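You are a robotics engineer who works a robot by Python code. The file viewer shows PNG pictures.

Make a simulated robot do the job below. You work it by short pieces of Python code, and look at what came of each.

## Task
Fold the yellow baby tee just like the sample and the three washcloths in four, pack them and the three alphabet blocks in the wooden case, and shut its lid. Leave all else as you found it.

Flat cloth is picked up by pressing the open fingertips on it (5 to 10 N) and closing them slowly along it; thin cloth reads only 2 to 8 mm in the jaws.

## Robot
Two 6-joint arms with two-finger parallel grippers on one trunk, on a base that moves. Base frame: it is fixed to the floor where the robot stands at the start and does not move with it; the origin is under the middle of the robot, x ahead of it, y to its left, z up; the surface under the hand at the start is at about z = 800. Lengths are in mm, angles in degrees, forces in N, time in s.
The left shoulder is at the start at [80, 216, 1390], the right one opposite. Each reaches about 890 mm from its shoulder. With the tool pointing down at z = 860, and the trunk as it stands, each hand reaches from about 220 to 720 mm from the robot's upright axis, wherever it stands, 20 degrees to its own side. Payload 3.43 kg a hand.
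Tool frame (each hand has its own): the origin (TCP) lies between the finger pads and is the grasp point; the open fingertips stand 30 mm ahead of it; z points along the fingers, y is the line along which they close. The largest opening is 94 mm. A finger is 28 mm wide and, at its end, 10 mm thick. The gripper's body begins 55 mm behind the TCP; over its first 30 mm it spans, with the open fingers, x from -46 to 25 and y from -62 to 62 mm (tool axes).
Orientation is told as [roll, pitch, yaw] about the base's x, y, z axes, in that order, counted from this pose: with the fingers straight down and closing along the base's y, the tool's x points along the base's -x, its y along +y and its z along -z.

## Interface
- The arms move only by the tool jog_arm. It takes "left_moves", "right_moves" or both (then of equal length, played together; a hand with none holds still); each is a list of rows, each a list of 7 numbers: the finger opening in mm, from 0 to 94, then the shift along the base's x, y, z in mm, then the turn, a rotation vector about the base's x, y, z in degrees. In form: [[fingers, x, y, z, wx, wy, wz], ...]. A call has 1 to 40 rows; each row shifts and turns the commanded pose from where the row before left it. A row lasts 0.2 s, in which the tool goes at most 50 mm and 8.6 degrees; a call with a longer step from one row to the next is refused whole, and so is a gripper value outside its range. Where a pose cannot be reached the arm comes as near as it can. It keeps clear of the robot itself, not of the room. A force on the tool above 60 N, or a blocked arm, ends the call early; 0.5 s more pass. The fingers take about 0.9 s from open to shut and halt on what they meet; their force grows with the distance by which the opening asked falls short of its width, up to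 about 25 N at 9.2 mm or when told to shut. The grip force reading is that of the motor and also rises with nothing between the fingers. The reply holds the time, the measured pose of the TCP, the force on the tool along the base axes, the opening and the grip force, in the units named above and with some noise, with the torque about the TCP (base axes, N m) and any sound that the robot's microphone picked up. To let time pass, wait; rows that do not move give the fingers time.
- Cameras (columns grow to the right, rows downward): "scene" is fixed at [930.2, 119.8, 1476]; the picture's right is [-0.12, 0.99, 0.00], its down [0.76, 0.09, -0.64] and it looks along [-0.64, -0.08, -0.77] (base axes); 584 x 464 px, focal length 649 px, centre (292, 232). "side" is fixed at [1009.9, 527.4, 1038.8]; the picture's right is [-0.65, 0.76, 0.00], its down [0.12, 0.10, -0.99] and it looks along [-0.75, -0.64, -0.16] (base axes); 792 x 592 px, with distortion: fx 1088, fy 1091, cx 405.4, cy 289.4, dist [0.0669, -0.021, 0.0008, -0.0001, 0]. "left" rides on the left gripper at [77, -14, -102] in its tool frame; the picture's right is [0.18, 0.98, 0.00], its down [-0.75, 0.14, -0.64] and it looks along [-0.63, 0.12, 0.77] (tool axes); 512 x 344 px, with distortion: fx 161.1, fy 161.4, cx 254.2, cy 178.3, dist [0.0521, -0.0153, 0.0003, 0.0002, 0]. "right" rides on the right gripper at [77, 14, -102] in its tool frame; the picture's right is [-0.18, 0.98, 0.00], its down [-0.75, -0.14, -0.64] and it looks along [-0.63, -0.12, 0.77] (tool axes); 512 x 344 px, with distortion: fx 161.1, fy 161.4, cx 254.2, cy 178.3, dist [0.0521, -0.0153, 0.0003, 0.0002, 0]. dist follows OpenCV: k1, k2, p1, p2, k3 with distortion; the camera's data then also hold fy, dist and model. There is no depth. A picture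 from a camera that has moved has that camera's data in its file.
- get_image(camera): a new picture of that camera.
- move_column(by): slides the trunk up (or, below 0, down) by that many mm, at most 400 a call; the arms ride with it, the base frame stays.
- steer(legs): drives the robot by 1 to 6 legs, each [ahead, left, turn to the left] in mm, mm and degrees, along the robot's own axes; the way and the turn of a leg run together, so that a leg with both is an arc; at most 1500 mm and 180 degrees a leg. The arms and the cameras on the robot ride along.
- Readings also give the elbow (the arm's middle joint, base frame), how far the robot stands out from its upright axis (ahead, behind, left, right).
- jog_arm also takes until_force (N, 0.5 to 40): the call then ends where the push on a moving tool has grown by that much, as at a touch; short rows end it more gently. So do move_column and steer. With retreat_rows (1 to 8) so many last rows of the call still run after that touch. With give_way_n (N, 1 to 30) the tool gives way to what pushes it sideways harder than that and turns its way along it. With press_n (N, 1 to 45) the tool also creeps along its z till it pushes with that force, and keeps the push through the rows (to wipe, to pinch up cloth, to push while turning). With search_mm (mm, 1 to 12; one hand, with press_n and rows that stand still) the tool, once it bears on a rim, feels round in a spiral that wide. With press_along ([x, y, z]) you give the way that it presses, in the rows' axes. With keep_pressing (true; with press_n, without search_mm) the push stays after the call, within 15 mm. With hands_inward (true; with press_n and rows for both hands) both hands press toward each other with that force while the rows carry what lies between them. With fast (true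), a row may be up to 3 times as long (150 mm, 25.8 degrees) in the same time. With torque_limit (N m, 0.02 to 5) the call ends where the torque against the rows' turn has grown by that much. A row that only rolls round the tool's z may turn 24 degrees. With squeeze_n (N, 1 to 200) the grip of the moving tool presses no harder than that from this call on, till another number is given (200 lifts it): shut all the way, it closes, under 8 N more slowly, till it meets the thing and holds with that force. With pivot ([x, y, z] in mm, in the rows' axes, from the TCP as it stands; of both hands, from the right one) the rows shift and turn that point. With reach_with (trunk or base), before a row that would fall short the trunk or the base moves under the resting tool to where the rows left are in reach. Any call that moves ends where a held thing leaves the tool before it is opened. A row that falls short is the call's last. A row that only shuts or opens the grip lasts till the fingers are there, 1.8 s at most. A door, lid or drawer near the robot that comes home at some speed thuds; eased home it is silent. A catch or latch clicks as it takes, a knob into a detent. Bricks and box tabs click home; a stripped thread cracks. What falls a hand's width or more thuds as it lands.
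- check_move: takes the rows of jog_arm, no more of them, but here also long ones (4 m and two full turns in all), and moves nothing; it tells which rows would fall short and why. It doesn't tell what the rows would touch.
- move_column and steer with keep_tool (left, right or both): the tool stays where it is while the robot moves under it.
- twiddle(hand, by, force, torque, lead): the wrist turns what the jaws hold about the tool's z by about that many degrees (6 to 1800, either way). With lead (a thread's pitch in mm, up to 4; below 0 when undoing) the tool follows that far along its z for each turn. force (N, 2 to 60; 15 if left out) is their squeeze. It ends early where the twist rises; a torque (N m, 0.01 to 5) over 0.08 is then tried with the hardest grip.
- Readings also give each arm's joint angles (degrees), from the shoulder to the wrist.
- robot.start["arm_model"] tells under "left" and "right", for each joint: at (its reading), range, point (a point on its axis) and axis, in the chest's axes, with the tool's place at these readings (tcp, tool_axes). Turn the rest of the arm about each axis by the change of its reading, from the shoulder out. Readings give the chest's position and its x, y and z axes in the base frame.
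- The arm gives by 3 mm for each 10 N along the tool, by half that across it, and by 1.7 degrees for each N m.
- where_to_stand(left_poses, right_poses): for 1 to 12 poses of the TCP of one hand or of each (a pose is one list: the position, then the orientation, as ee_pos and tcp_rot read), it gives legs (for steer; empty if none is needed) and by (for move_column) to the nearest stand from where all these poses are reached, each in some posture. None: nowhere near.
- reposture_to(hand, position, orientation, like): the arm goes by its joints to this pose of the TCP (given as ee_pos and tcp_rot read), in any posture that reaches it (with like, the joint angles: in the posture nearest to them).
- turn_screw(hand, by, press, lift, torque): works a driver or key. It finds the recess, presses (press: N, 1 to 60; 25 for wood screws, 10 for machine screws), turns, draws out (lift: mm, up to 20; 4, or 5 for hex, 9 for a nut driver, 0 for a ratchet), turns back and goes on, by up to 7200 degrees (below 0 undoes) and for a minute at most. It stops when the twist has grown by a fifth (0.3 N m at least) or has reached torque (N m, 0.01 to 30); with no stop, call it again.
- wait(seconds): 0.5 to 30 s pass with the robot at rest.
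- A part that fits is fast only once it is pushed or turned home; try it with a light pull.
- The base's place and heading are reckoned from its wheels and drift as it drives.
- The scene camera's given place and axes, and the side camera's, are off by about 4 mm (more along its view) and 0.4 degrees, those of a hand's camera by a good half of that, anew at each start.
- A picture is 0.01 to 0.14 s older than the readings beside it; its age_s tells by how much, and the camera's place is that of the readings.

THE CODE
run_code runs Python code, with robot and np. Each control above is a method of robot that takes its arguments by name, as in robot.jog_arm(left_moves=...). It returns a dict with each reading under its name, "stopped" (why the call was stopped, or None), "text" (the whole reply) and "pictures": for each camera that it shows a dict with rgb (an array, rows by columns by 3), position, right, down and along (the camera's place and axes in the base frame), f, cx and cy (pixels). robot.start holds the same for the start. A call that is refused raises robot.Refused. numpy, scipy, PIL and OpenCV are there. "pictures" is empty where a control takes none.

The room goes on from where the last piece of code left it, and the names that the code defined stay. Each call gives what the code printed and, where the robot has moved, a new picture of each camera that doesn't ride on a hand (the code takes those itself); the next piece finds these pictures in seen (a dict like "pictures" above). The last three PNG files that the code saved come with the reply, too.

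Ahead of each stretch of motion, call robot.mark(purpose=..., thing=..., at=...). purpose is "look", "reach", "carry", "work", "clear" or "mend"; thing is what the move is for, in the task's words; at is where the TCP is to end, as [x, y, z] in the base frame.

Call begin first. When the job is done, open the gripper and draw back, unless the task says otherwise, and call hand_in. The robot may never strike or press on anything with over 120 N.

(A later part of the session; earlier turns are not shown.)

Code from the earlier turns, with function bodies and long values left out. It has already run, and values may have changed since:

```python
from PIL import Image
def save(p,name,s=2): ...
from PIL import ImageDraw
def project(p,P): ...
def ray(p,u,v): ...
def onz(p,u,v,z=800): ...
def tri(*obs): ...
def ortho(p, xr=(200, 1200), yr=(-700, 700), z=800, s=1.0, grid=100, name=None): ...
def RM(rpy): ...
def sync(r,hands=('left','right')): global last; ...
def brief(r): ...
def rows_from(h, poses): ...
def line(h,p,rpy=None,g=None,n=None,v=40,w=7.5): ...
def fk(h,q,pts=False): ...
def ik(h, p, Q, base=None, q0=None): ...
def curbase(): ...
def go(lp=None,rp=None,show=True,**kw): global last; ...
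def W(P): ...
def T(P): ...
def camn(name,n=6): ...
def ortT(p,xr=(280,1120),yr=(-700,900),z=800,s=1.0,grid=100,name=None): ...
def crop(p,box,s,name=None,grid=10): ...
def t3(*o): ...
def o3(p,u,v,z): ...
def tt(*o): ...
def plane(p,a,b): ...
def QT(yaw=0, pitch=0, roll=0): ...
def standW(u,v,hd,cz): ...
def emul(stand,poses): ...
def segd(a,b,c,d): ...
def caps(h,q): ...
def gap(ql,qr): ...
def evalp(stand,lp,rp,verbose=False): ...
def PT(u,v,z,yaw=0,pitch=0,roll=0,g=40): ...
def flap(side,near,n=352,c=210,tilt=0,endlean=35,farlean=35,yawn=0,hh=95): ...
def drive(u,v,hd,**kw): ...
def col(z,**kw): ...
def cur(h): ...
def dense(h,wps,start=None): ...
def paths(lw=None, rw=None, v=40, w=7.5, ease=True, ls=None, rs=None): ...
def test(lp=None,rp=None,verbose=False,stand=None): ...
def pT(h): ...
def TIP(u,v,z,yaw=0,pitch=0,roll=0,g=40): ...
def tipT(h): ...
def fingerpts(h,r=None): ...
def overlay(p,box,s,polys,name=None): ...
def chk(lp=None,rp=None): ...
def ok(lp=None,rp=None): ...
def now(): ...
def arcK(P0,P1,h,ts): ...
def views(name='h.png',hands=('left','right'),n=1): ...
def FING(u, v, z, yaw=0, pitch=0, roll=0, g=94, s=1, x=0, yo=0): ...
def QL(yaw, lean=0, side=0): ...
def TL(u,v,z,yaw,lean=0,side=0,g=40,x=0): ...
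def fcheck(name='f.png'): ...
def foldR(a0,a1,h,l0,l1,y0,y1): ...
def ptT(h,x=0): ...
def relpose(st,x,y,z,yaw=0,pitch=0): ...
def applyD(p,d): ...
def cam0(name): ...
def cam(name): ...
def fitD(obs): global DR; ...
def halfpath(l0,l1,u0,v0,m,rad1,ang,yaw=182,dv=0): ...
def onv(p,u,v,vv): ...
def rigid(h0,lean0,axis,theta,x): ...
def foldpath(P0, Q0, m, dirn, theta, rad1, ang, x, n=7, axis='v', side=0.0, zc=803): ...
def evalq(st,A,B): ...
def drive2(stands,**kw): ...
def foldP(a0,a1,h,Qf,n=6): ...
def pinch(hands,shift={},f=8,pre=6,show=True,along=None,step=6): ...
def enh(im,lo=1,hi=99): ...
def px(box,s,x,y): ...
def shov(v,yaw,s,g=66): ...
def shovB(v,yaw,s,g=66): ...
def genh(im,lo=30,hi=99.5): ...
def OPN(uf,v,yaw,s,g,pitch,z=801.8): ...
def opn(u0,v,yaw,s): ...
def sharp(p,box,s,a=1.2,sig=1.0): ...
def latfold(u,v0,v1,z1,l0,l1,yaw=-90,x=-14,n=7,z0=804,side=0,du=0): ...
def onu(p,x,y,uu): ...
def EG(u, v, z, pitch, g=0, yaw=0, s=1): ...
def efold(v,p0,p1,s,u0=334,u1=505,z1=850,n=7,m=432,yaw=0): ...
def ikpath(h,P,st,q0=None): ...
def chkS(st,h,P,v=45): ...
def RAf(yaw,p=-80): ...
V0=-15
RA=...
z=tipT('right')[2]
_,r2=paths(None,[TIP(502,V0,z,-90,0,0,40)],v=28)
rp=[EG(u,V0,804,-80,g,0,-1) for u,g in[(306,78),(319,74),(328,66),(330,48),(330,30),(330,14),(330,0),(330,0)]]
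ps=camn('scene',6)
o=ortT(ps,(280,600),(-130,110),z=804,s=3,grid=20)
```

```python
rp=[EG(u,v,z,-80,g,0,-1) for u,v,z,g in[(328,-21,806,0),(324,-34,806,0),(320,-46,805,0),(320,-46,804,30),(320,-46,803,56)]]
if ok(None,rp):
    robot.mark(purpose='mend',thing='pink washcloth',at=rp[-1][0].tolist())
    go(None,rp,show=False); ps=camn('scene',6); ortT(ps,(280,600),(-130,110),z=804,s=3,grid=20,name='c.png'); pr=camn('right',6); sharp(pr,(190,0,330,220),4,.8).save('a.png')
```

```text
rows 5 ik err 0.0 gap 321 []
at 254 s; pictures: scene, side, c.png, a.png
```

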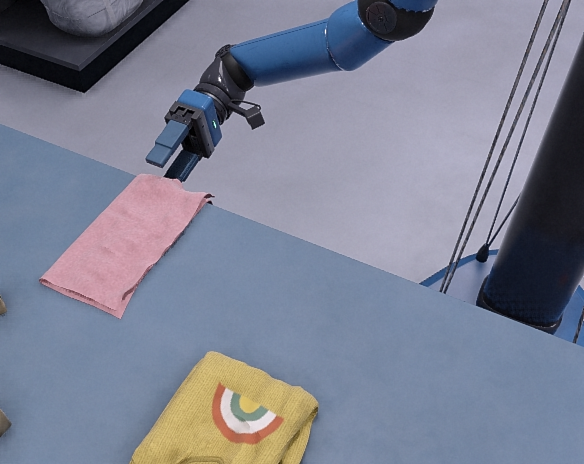

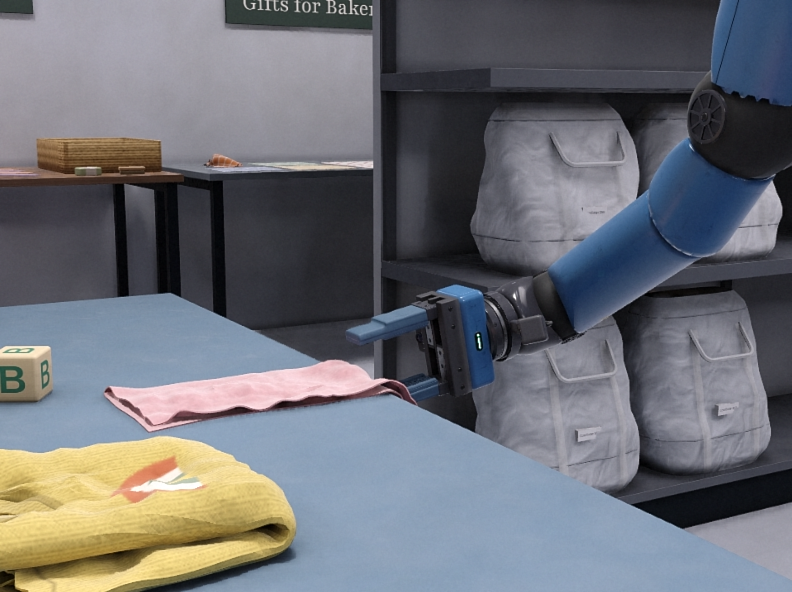

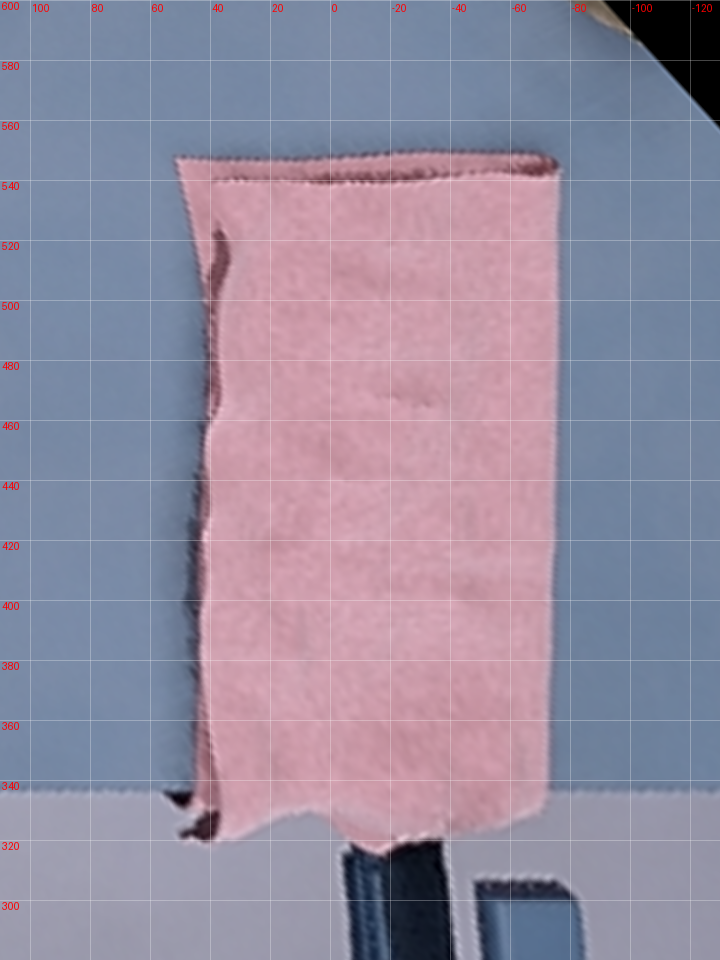

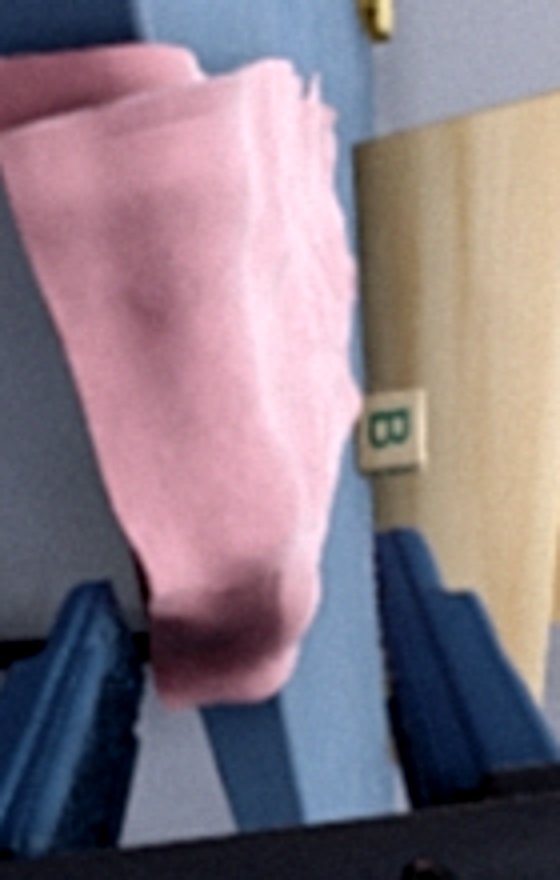

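```python
pr=camn('right',10); pd=camn('side',8)
im=Image.new('RGB',(1600,1200)); im.paste(crop(pr,(130,0,330,220),5,grid=20),(0,0)); im.paste(crop(ps,(180,175,230,215),12,grid=10),(1000,0)); im.paste(crop(pd,(370,365,430,415),10,grid=10),(1000,500)); im.save('a.png')
```

```text
at 254 s; pictures: a.png
```

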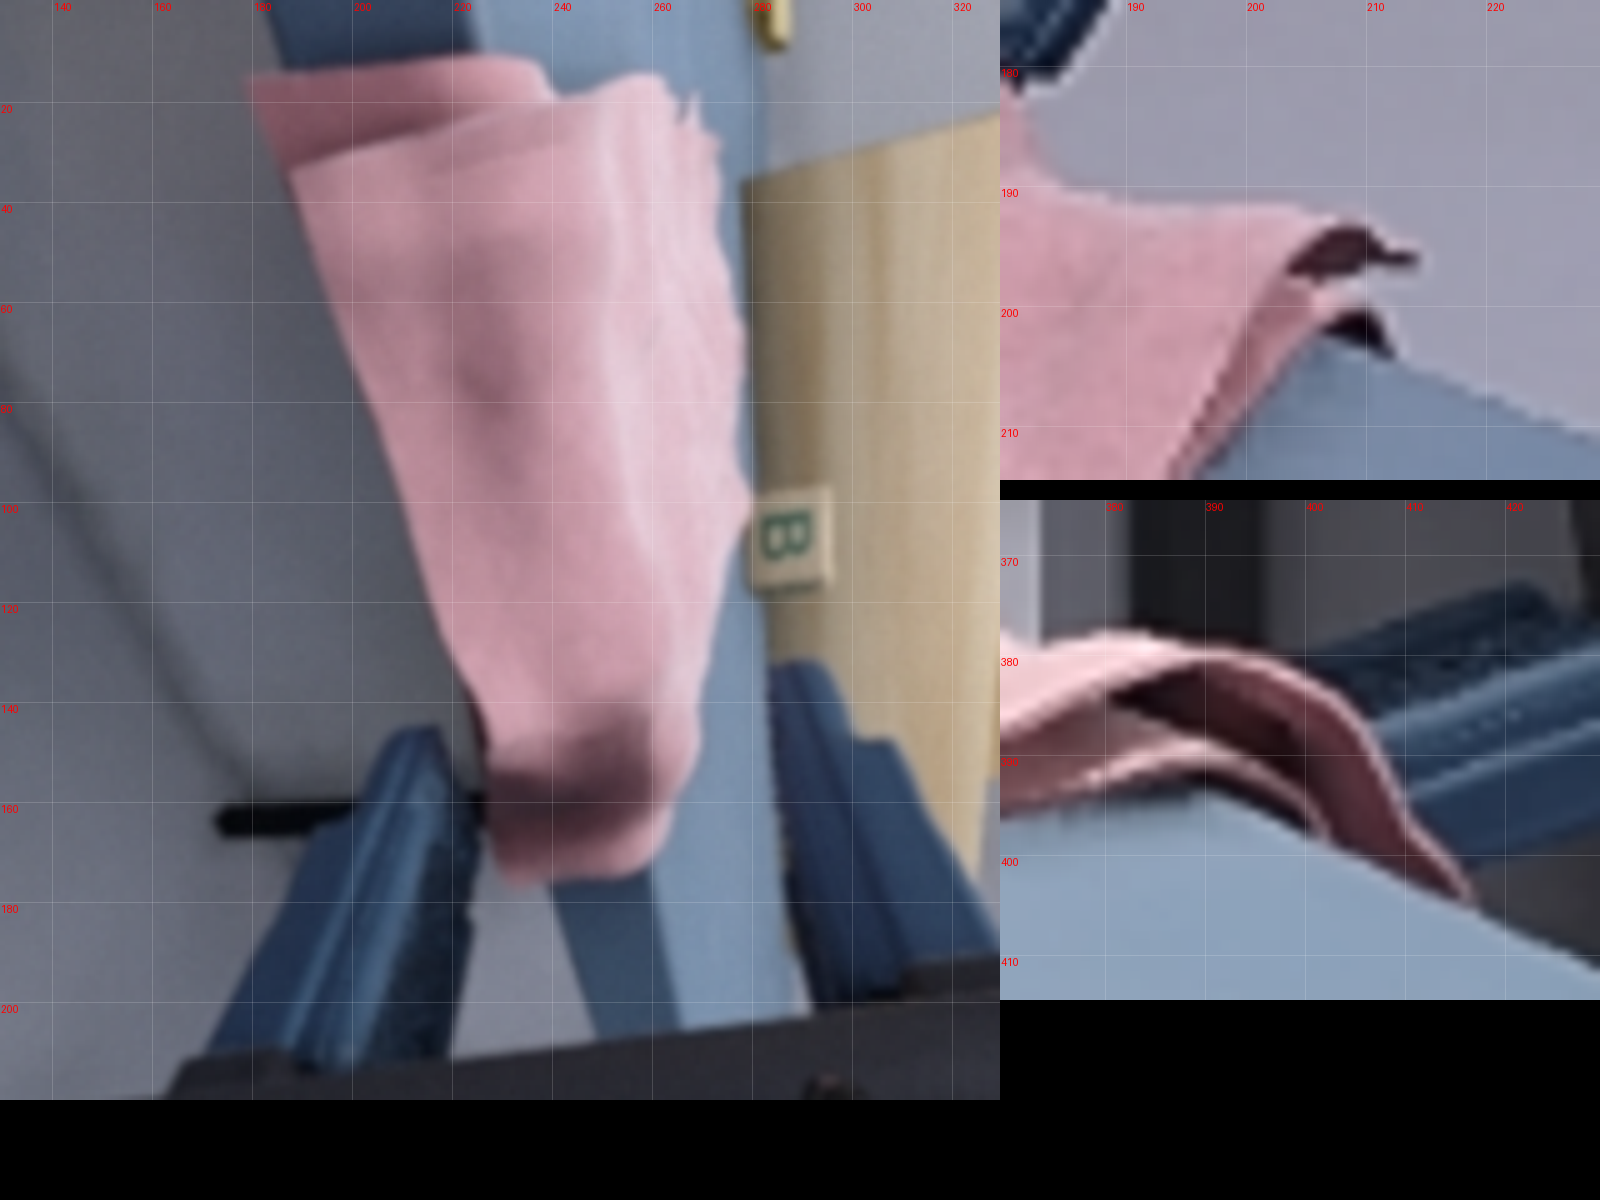

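```python
print('top corner',tt((pr,187.5,33.5),(ps,214,196)))
print('bottom corner',tt((pr,178.5,14.5),(ps,212.5,204.5)))
for u in(305,312,320): print(u,onu(pr,210,100,u),onu(pr,225,140,u),onu(pr,231,176,u))
print('table top edge',onu(pr,224,5,335),onu(pr,263,195,335),'under',onu(pr,184,5,335),onu(pr,246,195,335))
```

```text
top corner (array([303.,  38., 780.]), [1.2, 1.2])
bottom corner (array([314.,  44., 775.]), [4.0, 4.0])
305 [305.   5. 779.] [305. -26. 780.] [305. -64. 773.]
312 [312.   4. 775.] [312. -29. 776.] [312. -70. 770.]
320 [320.   2. 771.] [320. -33. 772.] [320. -77. 765.]
table top edge [335.  49. 794.] [ 335. -124.  792.] under [335.  54. 768.] [ 335. -124.  769.]
at 254 s; pictures: none, as the robot has not moved
```

```python
V0=-8
rp=[EG(u,v,z,-80,g,0,-1) for u,v,z,g in[(319,-44,799,74),(322,-30,797,74),(329,-14,797,74),(335,V0,798,68),(334,V0,800,52),(330,V0,802,36),(327,V0,805,22),(327,V0,805,14),(330,V0,805,8),(330,V0,804,0),(330,V0,804,0)]]
if ok(None,rp):
    robot.mark(purpose='reach',thing='pink washcloth',at=rp[-1][0].tolist())
    go(None,rp); pr=camn('right',8); pd=camn('side',4); ps=camn('scene',4)
    im=Image.new('RGB',(1500,1000)); im.paste(sharp(pr,(190,0,330,200),5,.8),(0,0)); im.paste(sharp(pd,(330,340,490,440),5,.5),(700,0)); im.paste(ortT(ps,(280,440),(-130,110),z=804,s=3,grid=20),(700,500)); im.save('a.png')
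```

```text
rows 11 ik err 0.0 gap 321 []
t 257.1 stopped None base [196.1, 483.1, -18.5] chest [194.2, 484.1, 1384.6]
  left [662.9, 704.3, 975.5] [18.8, -6.8, -90.9] F [0.4, 0.1, -0.4] w 49.5 gf 0.1 q [32.8, -8.5, 0.0, 132.7, 11.6, -107.0, -98.9]
  right [279.5, -108.3, 805.4] [79.6, 0.2, -109.8] F [1.4, 2.5, 3.6] w 9.0 gf 25.0 q [92.1, 2.3, 0.0, 59.6, 80.4, -86.1, -27.6]
at 257 s; pictures: scene, side, a.png
```

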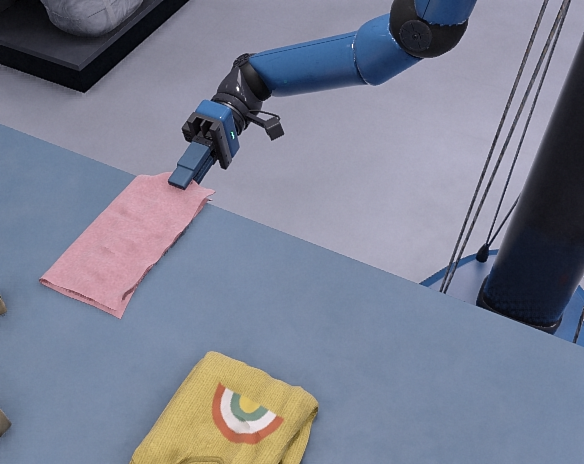

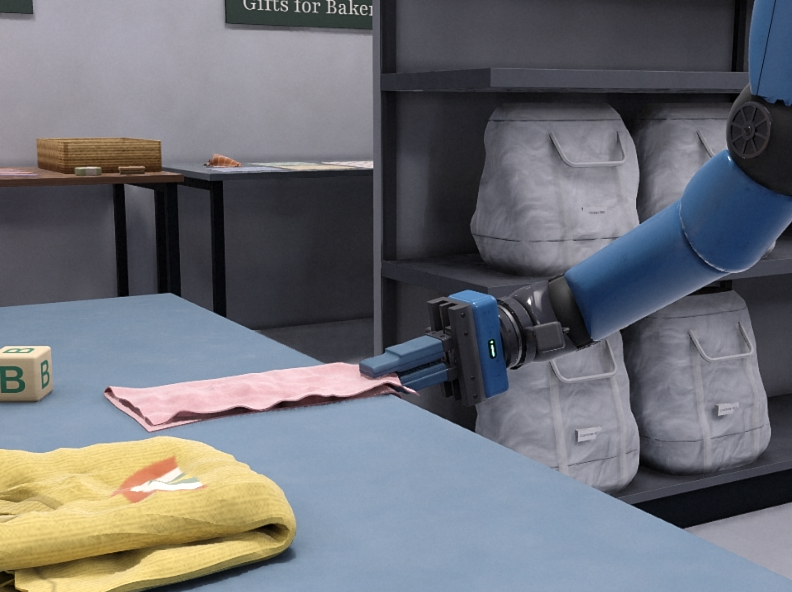

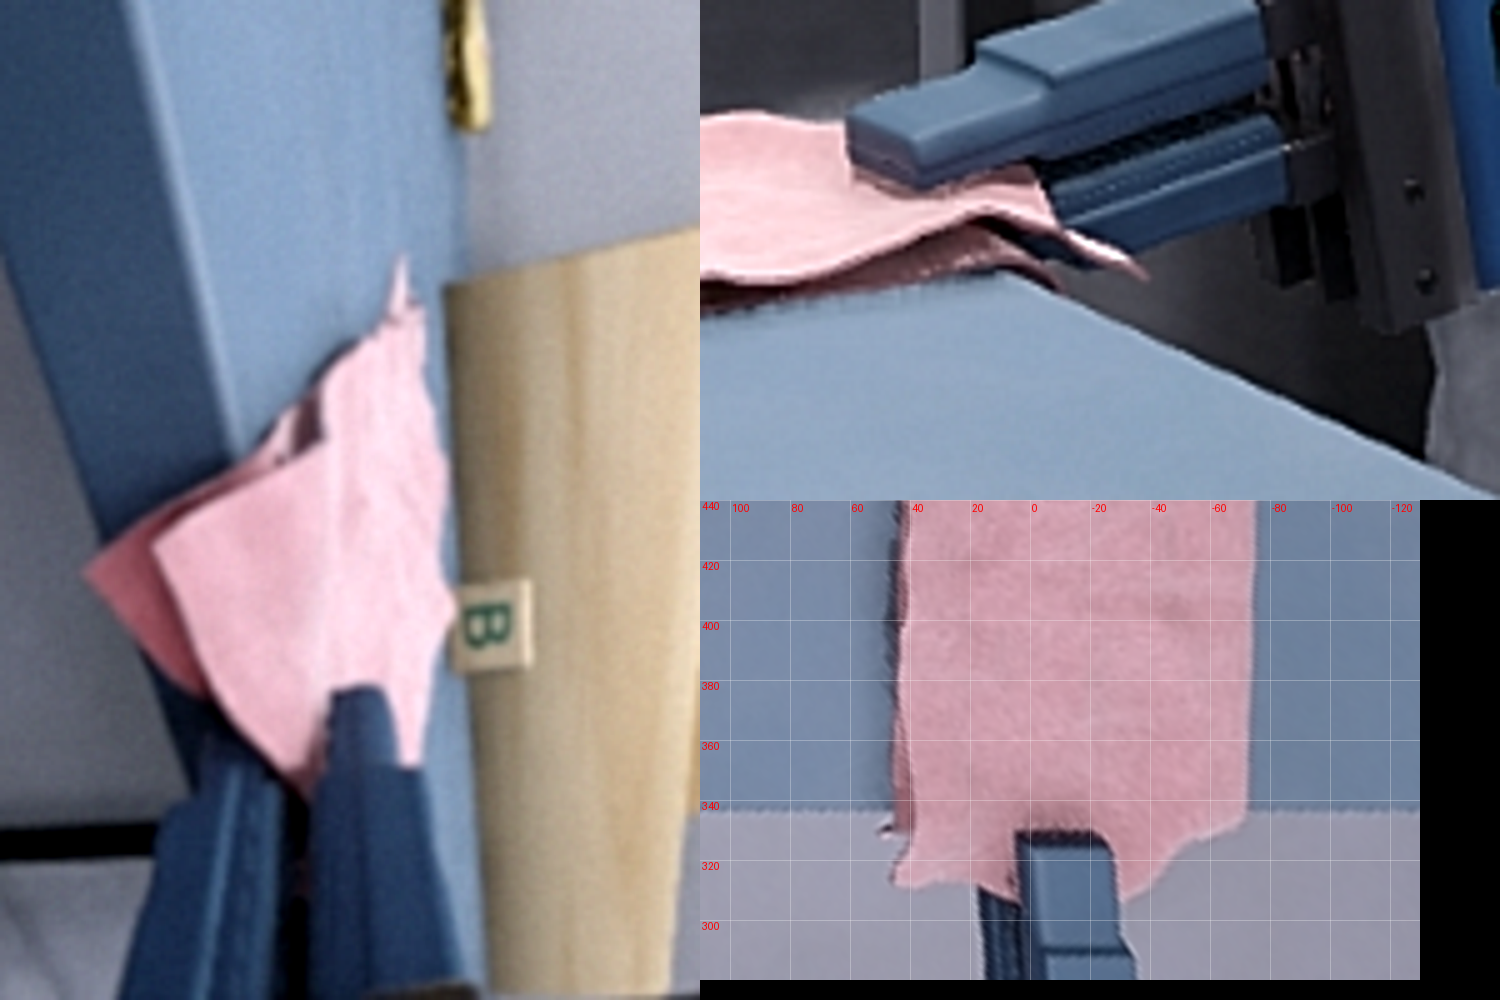

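```python
pr=camn('right',30); pd=camn('side',16)
def gam(p,box,s,g=.6):
    q=dict(p); q['rgb']=(255*(p['rgb']/255.)**g).astype(np.uint8); return sharp(q,box,s,1.0)
im=Image.new('RGB',(1600,1200)); im.paste(gam(pr,(200,95,285,205),10),(0,0)); im.paste(gam(pd,(365,350,440,405),10),(850,0)); im.paste(gam(camn('scene',16),(160,155,222,212),11),(850,560)); im.save('a.png')
```

```text
at 257 s; pictures: a.png
```

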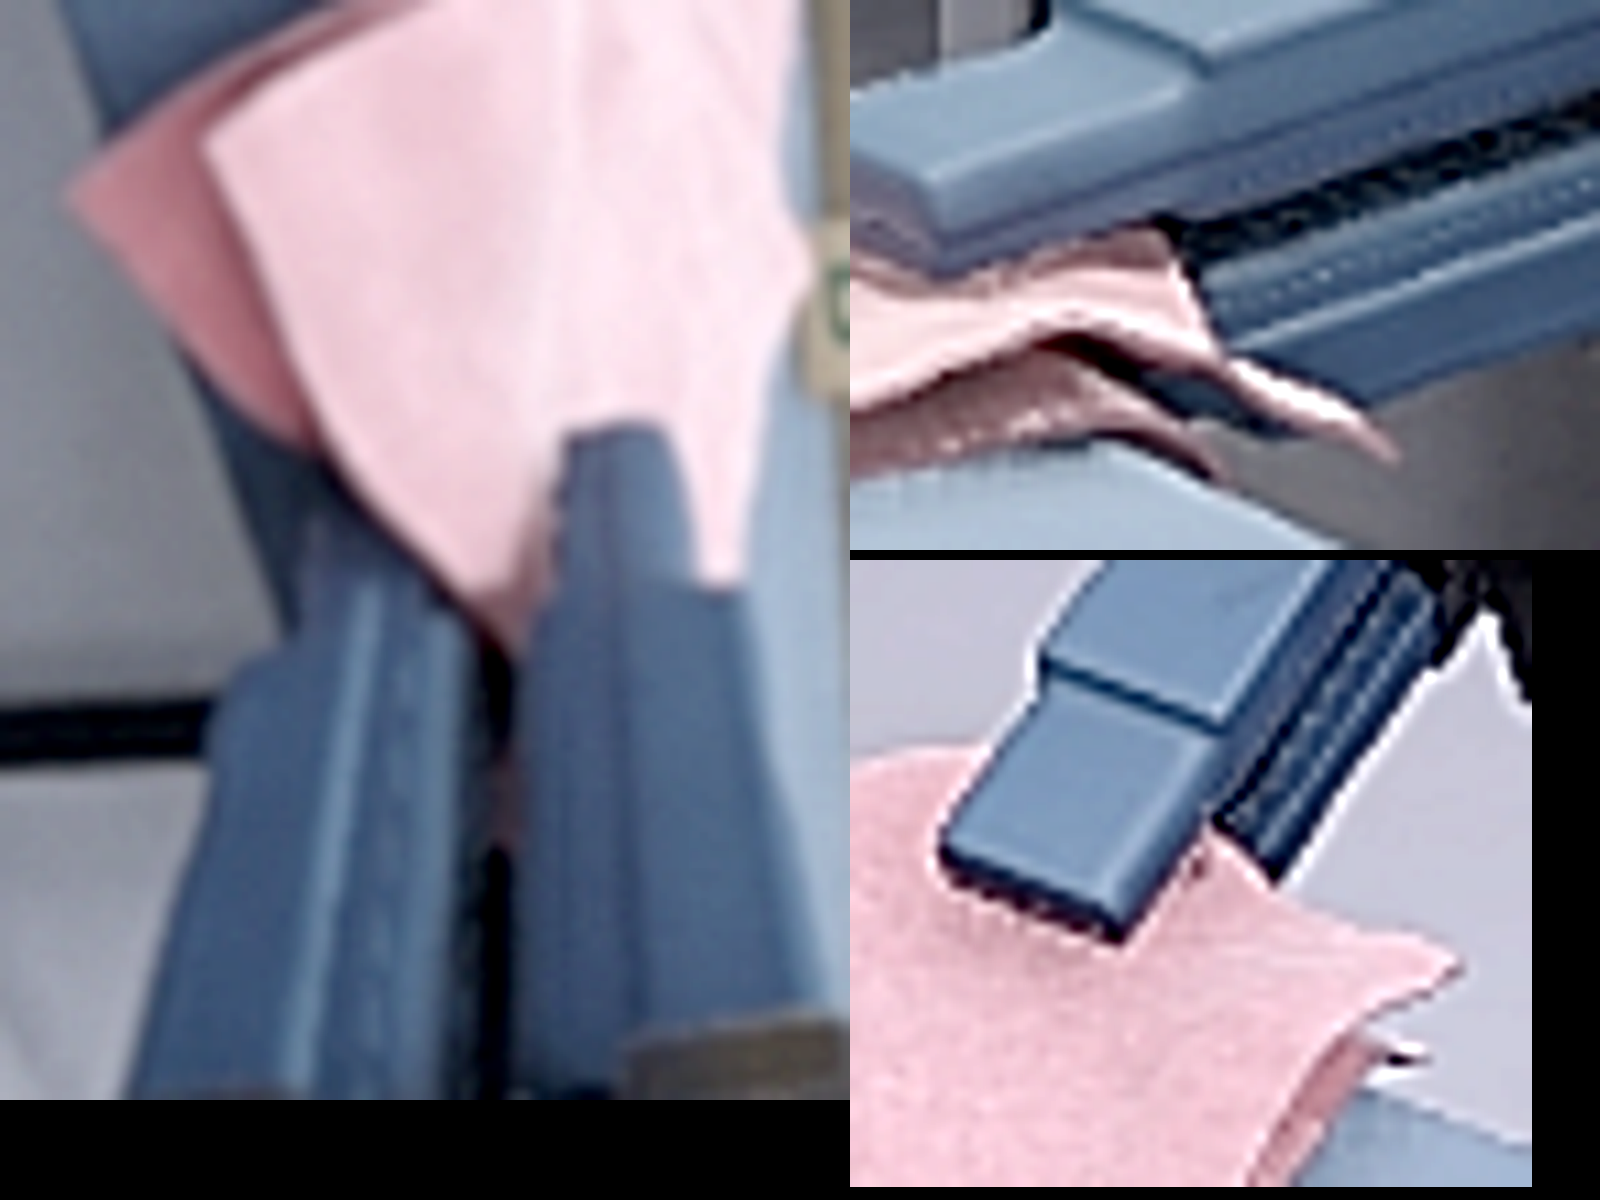

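```python
rp=[EG(u,V0,z,p,g,0,-1) for u,z,p,g in[(330,808,-73,0),(334,812,-66,0),(340,814,-59,0),(343,815,-55,0),(343,815,-55,0),(340,813,-56,36),(330,808,-63,66),(322,804,-71,70),(320,803,-78,70)]]
if ok(None,rp):
    robot.mark(purpose='mend',thing='pink washcloth',at=rp[-1][0].tolist())
    go(None,rp); pr=camn('right',8); pd=camn('side',4); ps=camn('scene',4)
    im=Image.new('RGB',(1500,1000)); im.paste(sharp(pr,(190,0,330,200),5,.8),(0,0)); im.paste(sharp(pd,(330,340,490,440),5,.5),(700,0)); im.paste(ortT(ps,(290,590),(-130,110),z=804,s=1.66,grid=20),(700,500)); im.save('a.png')
```

```text
rows 9 ik err 0.0 gap 319 []
t 259.5 stopped None base [196.1, 483.1, -18.5] chest [194.3, 484.1, 1384.6]
  left [663.0, 704.3, 975.5] [18.8, -6.8, -90.9] F [0.8, 1.1, 0.6] w 49.5 gf 0.1 q [32.8, -8.5, 0.0, 132.7, 11.6, -107.0, -98.9]
  right [270.3, -105.4, 805.6] [77.7, 0.2, -109.5] F [1.7, 1.1, 3.5] w 70.2 gf 0.1 q [93.6, 1.8, 0.0, 61.8, 77.8, -87.0, -26.2]
at 260 s; pictures: scene, side, a.png
```

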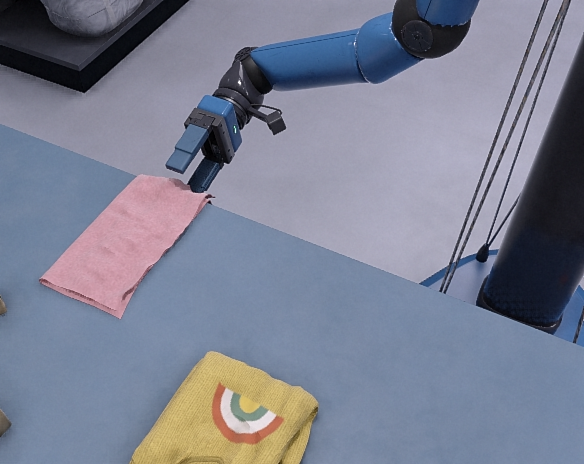

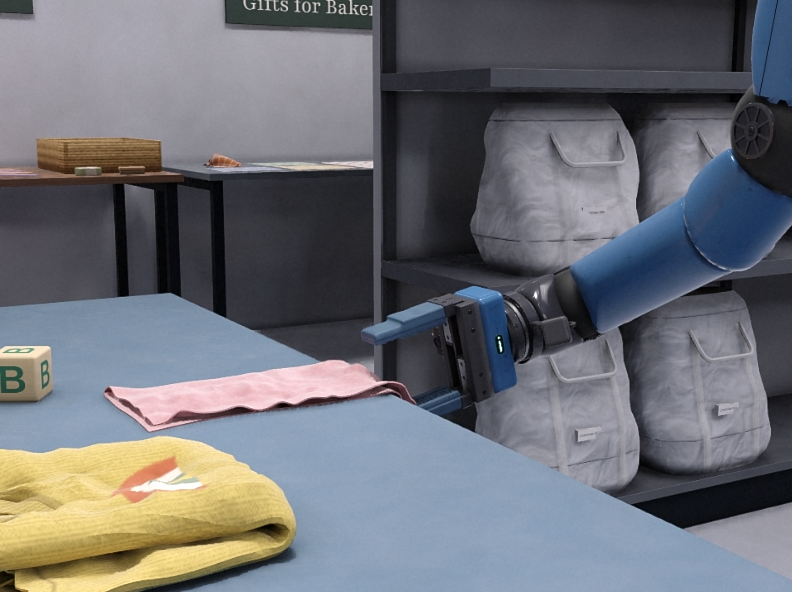

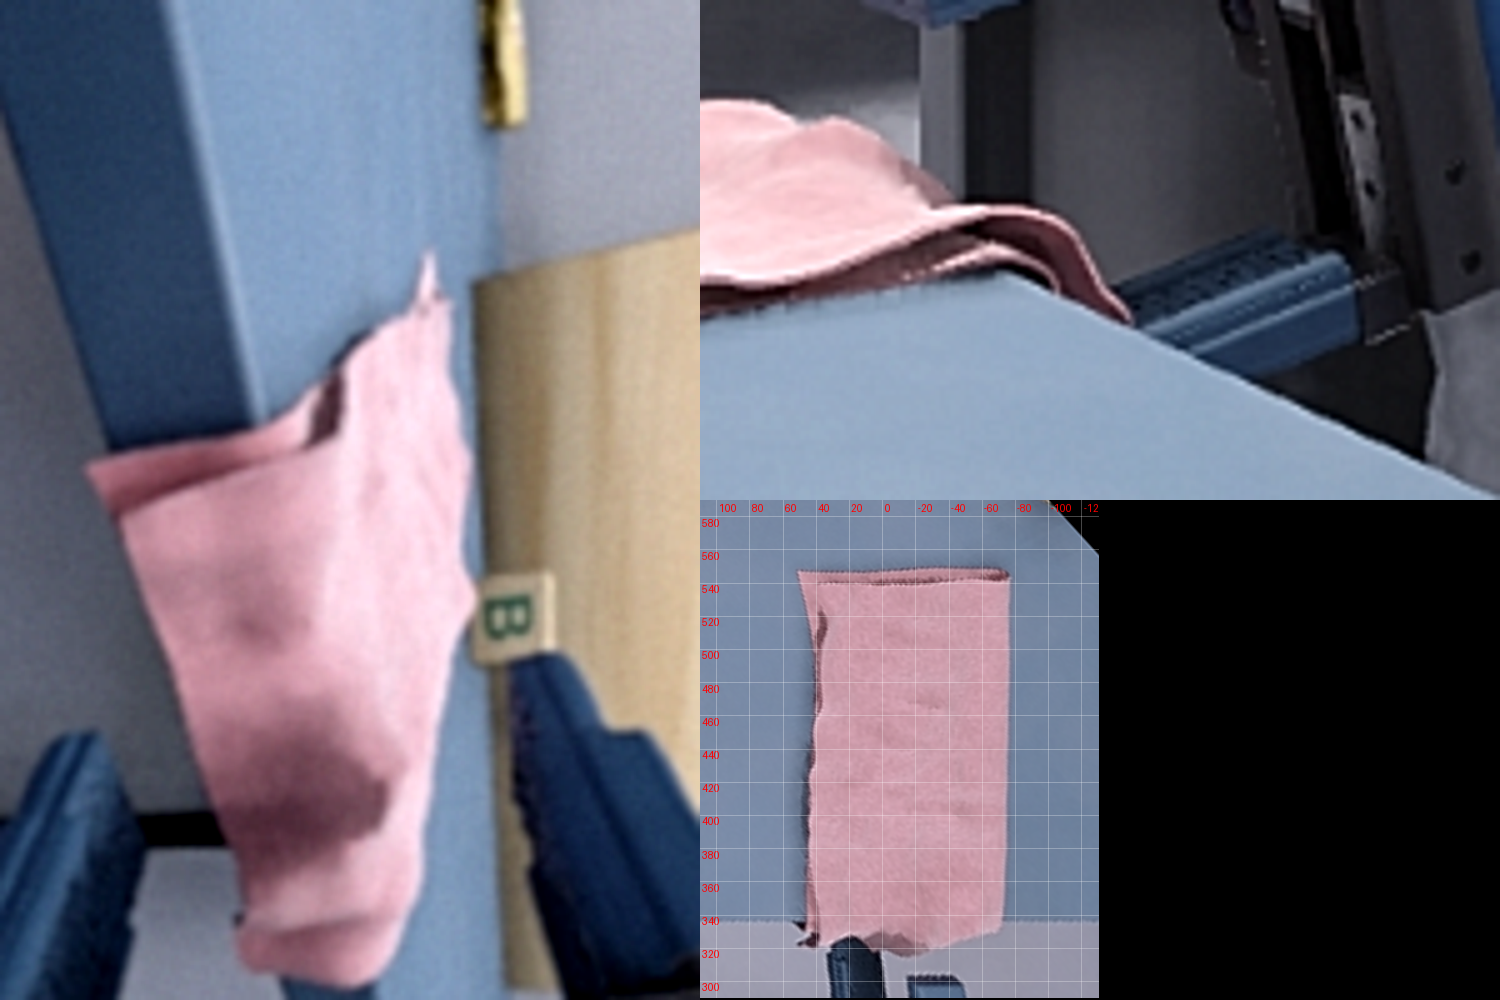

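```python
def LF(u,z,p,g,gc=None,v=None):
    P,Q,_=FING(u,V0 if v is None else v,z,-90,p,0,g,-1); return (P,Q,g if gc is None else gc)
rp=[LF(318,763,-83,64),LF(328,761,-87,62),LF(331,764,-88,62),LF(329,770,-88,62),LF(323,776,-88,62),LF(318,784,-88,62),LF(315,793,-87,62),LF(315,802,-85,62,54),LF(318,804,-83,56,42),LF(321,804,-81,44,30),LF(324,804,-80,32,18),LF(325,804,-80,20,8),LF(325,804,-80,10,0),LF(325,803,-80,4,0),LF(325,803,-80,3,0)]
if ok(None,rp):
    robot.mark(purpose='mend',thing='pink washcloth',at=rp[-1][0].tolist())
    go(None,rp); pr=camn('right',8); pd=camn('side',4); ps=camn('scene',4)
    im=Image.new('RGB',(1500,1000)); im.paste(gam(pr,(190,0,330,200),5),(0,0)); im.paste(sharp(pd,(330,340,490,440),5,.5),(700,0)); im.paste(ortT(ps,(290,590),(-130,110),z=804,s=1.66,grid=20),(700,500)); im.save('a.png')
```

```text
rows 15 ik err 0.0 gap 321 []
t 262.7 stopped None base [196.0, 483.1, -18.5] chest [193.7, 484.6, 1384.6]
  left [662.6, 704.6, 975.5] [18.9, -6.8, -90.9] F [0.6, 1.0, -0.7] w 49.5 gf 0.0 q [32.8, -8.5, 0.0, 132.7, 11.6, -107.0, -98.9]
  right [274.3, -106.8, 806.8] [80.0, 0.1, -109.5] F [-0.6, 3.0, 6.0] w 2.4 gf 12.0 q [93.0, 2.6, 0.0, 59.3, 80.1, -87.2, -27.9]
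at 263 s; pictures: scene, side, a.png
```

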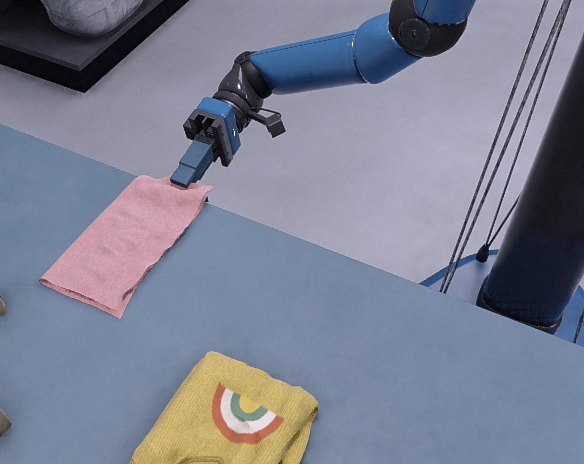

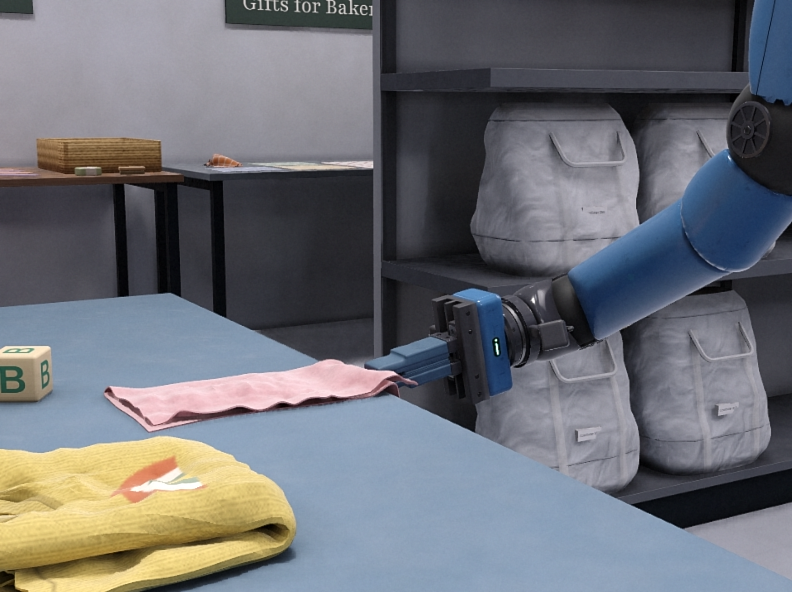

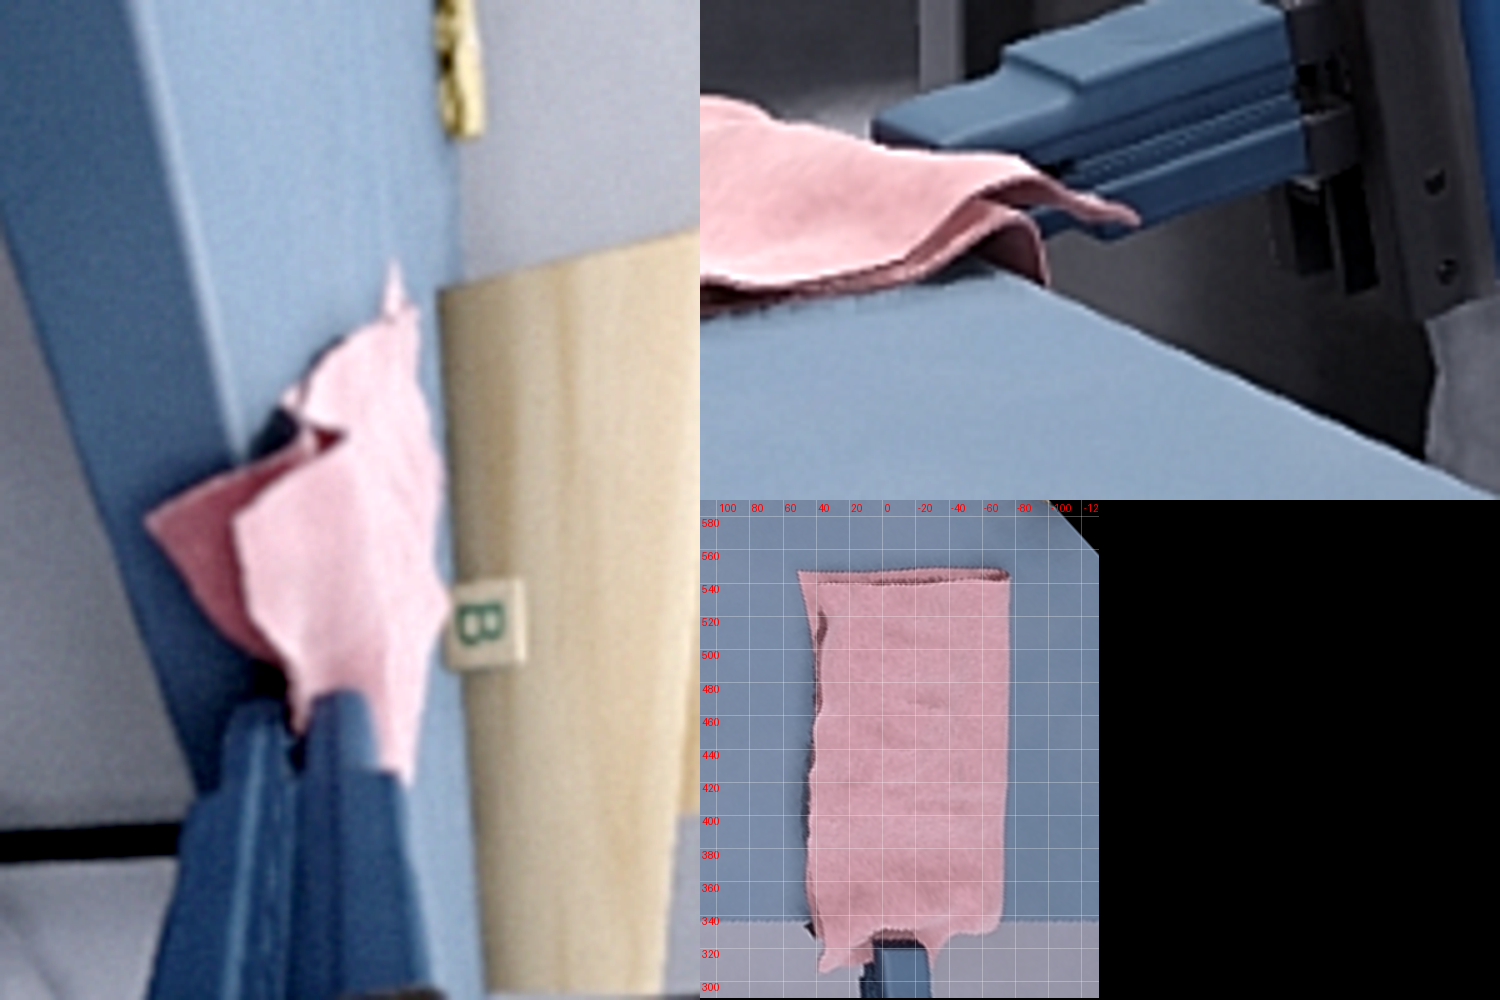

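```python
def UF(u,z,p,g,v=None): return FING(u,V0 if v is None else v,z,-90,p,0,g,1)
c=cur('right')
rp=[(c[0],c[1],40),UF(332,842,-78,76),UF(350,842,-73,90),UF(372,832,-68,90),UF(386,816,-65,90),UF(388,806,-65,90)]
if ok(None,rp+[UF(402,802,-65,90)]):
    robot.mark(purpose='mend',thing='pink washcloth',at=UF(400,802,-65,90)[0].tolist())
    go(None,rp,show=False)
    r=go(None,[UF(388,806,-65,90)]*4+[UF(u,806,-65,90) for u in(392,397,401)],press_n=9,press_along=[0,0,-1])
    rp=[UF(398,822,-66,90),UF(372,840,-72,84),UF(340,842,-79,76),EG(316,V0,803,-82,70,0,-1)]
    go(None,rp,show=False)
    pr=camn('right',8); pd=camn('side',4); ps=camn('scene',4)
    im=Image.new('RGB',(1500,1000)); im.paste(gam(pr,(190,0,330,200),5),(0,0)); im.paste(sharp(pd,(330,340,490,440),5,.5),(700,0)); im.paste(ortT(ps,(290,590),(-130,110),z=804,s=1.66,grid=20),(700,500)); im.save('a.png')
```

```text
rows 7 ik err 0.0 gap 321 []
t 266.4 stopped None base [196.0, 483.1, -18.5] chest [193.9, 484.8, 1384.6]
  left [662.7, 704.8, 975.4] [18.9, -6.8, -90.9] F [0.6, 0.8, -0.6] w 49.5 gf 0.1 q [32.8, -8.6, 0.0, 132.7, 11.6, -107.0, -98.9]
  right [329.6, -126.4, 773.2] [65.0, 0.0, -109.8] F [0.4, 2.8, 7.4] w 90.6 gf 1.8 q [79.6, 1.6, 0.0, 64.3, 70.7, -70.2, -18.2]
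at 268 s; pictures: scene, side, a.png
```

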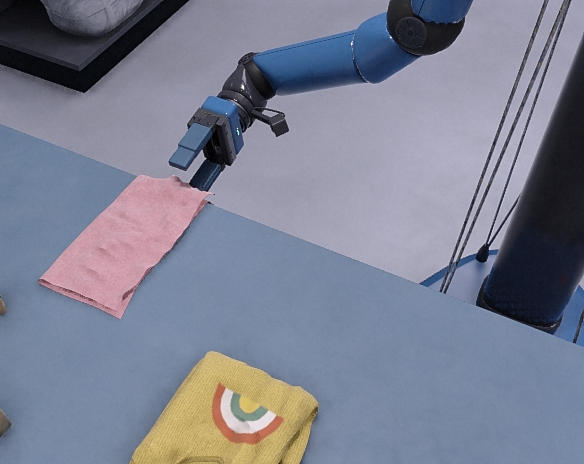

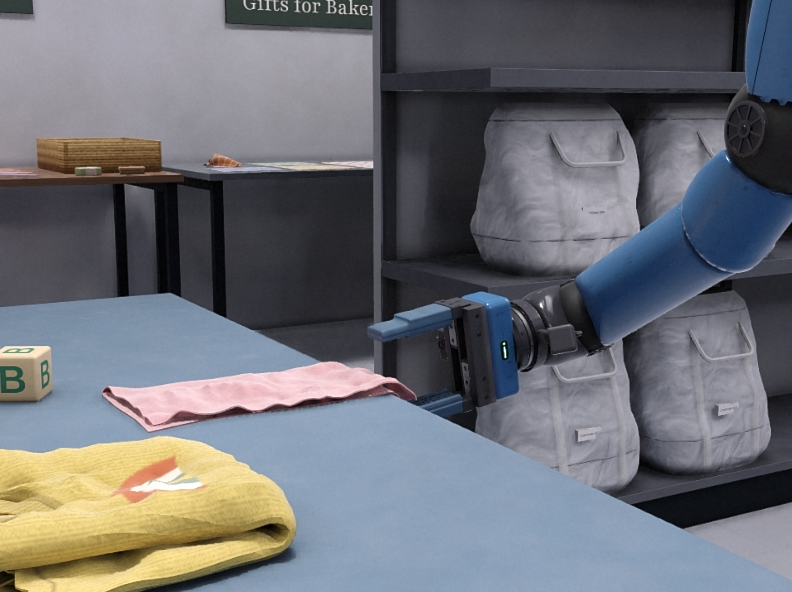

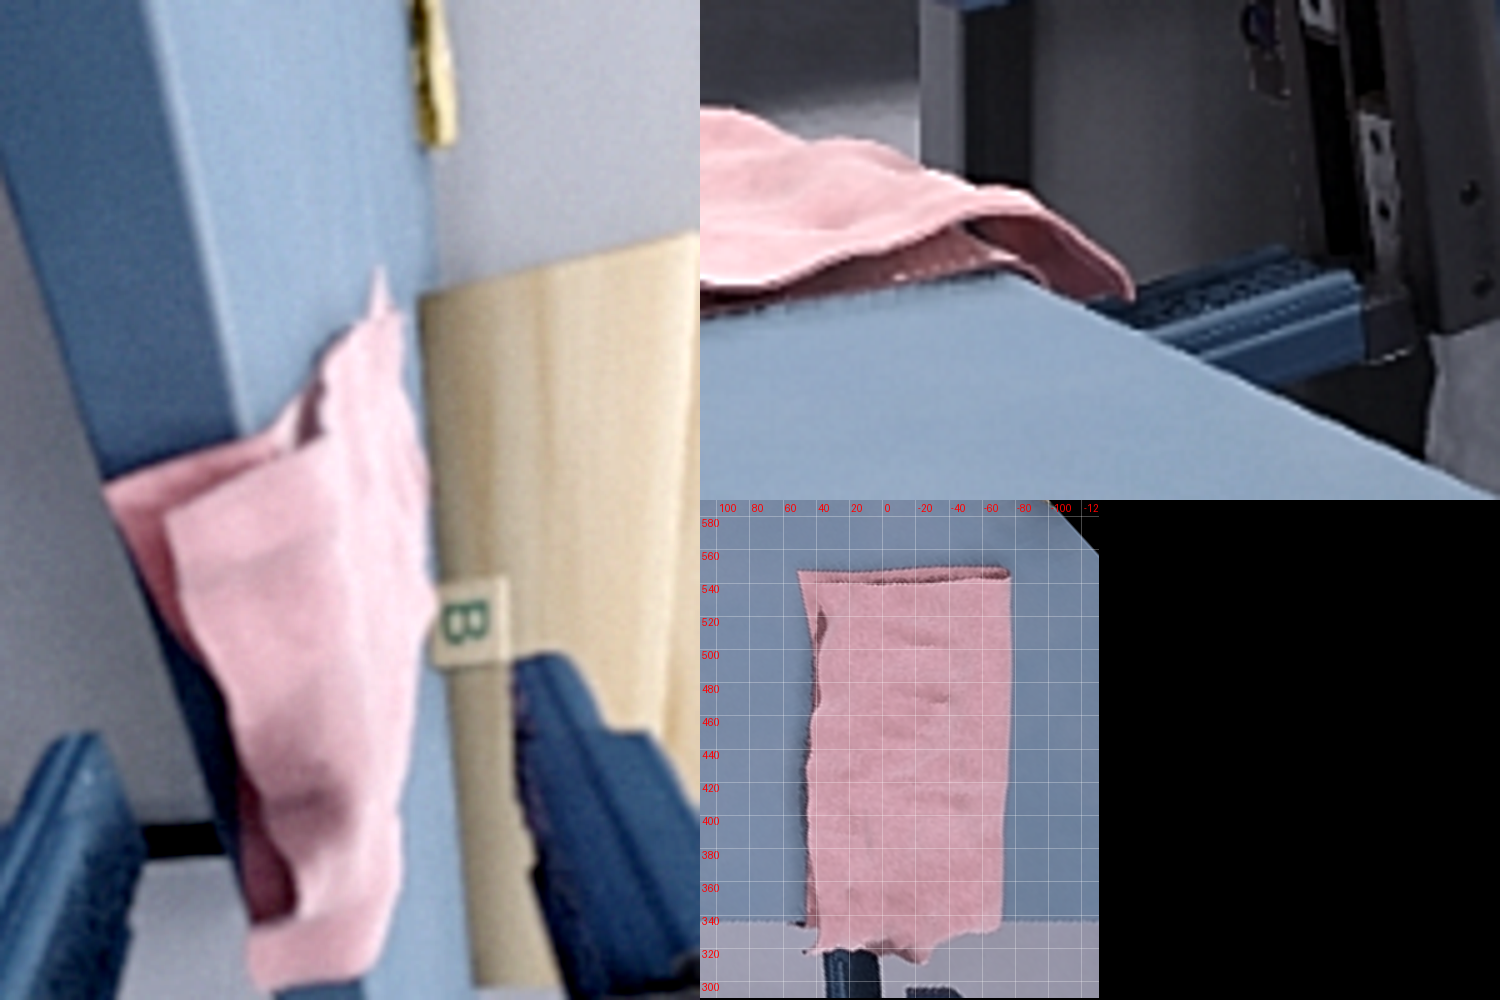

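```python
V0=-10
RA=[EG(300,V0,830,-80,70,0,-1),TIP(320,V0,885,-105,-60,0,66),TIP(440,V0,885,-150,-24,0,64),TIP(524,V0,840,-180,0,0,64),TIP(527,V0,806,-180,0,0,64)]
_,rp=paths(None,RA,v=42,w=8.2)
F=[TIP(u,V0,z,-180,p,0,0) for u,z,p in[(560,820,-3),(545,862,-20),(510,893,-40),(465,898,-60),(425,880,-80),(397,852,-96)]]
_,r2=paths(None,F,v=30,rs=RA[-1])
print(len(rp),len(r2)); print(ok(None,rp+r2))
```

```text
18 15
rows 33 ik err 0.0 gap 305 []
True
at 268 s; pictures: scene, side
```

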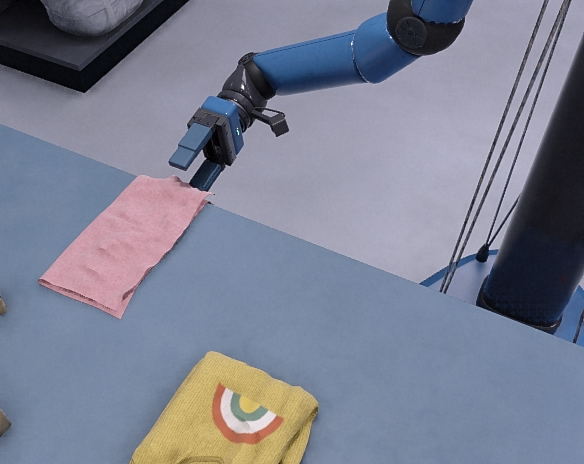

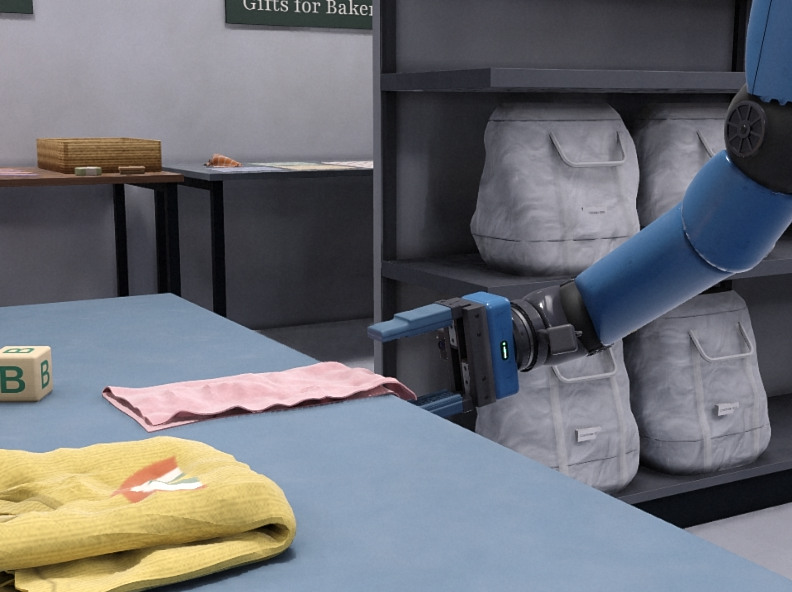

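```python
RA=[EG(292,V0,808,-81,70,0,-1),TIP(300,V0,875,-100,-66,0,66),TIP(430,V0,888,-148,-26,0,64),TIP(524,V0,840,-180,0,0,64),TIP(527,V0,805,-180,0,0,64)]
_,rp=paths(None,RA,v=42,w=8.2)
if ok(None,rp):
    robot.mark(purpose='reach',thing='pink washcloth',at=RA[-1][0].tolist())
    go(None,rp,show=False)
    go(None,[cur('right')]*3+[TIP(u,V0,805,-180,0,0,64) for u in(533,545,558,565)],press_n=9,show=False)
    ps=camn('scene',3); a=ortT(ps,(290,640),(-130,110),z=804,s=2.5,grid=20)
    pinch(['right'],f=9.5,pre=1)
    z=tipT('right')
    robot.mark(purpose='work',thing='pink washcloth',at=TIP(400,V0,852,-180,-96)[0].tolist())
    go(None,[TIP(z[0]-1,V0,811,-180,-1,0,0),TIP(z[0]-3,V0,824,-180,-4,0,0),TIP(z[0]-6,V0,836,-180,-8,0,0)])
    pr=camn('right',8); pd=camn('side',4); ps=camn('scene',4)
    im=Image.new('RGB',(1600,1400)); im.paste(a,(0,0)); im.paste(sharp(pd,(60,320,260,450),5,.5),(600,0)); im.paste(sharp(ps,(10,240,160,350),6,.5),(600,660)); im.paste(crop(pr,(150,60,350,220),3,grid=0),(0,900)); im.save('a.png')
```

```text
rows 18 ik err 0.0 gap 299 []
touch 0 [('right', [566.4, -9.5, 802.2], [-2.4, 0.2, 9.2])]
t 284.6 stopped None base [196.1, 483.1, -18.5] chest [193.6, 485.3, 1384.5]
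  left [662.5, 705.1, 975.4] [18.9, -6.9, -90.9] F [0.2, -0.5, 1.4] w 49.5 gf 0.0 q [32.8, -8.5, 0.0, 132.7, 11.6, -107.0, -98.9]
  right [532.2, -198.2, 832.2] [-0.2, 0.1, 160.5] F [-1.8, 0.7, 11.7] w 6.6 gf 4.1 q [35.3, 38.4, 0.0, 42.4, 0.2, -80.9, 145.5]
t 285.8 stopped None base [196.1, 483.1, -18.5] chest [194.7, 483.5, 1384.6]
  left [663.3, 703.9, 975.5] [18.8, -6.8, -90.9] F [1.9, 0.9, 1.0] w 49.5 gf 0.0 q [32.8, -8.5, 0.0, 132.7, 11.6, -107.1, -98.9]
  right [521.6, -194.8, 861.1] [0.0, 7.9, 160.5] F [-0.9, -0.4, 0.0] w 3.6 gf 25.1 q [37.6, 29.2, 0.0, 63.5, 4.8, -86.4, 143.2]
at 286 s; pictures: scene, side, a.png
```

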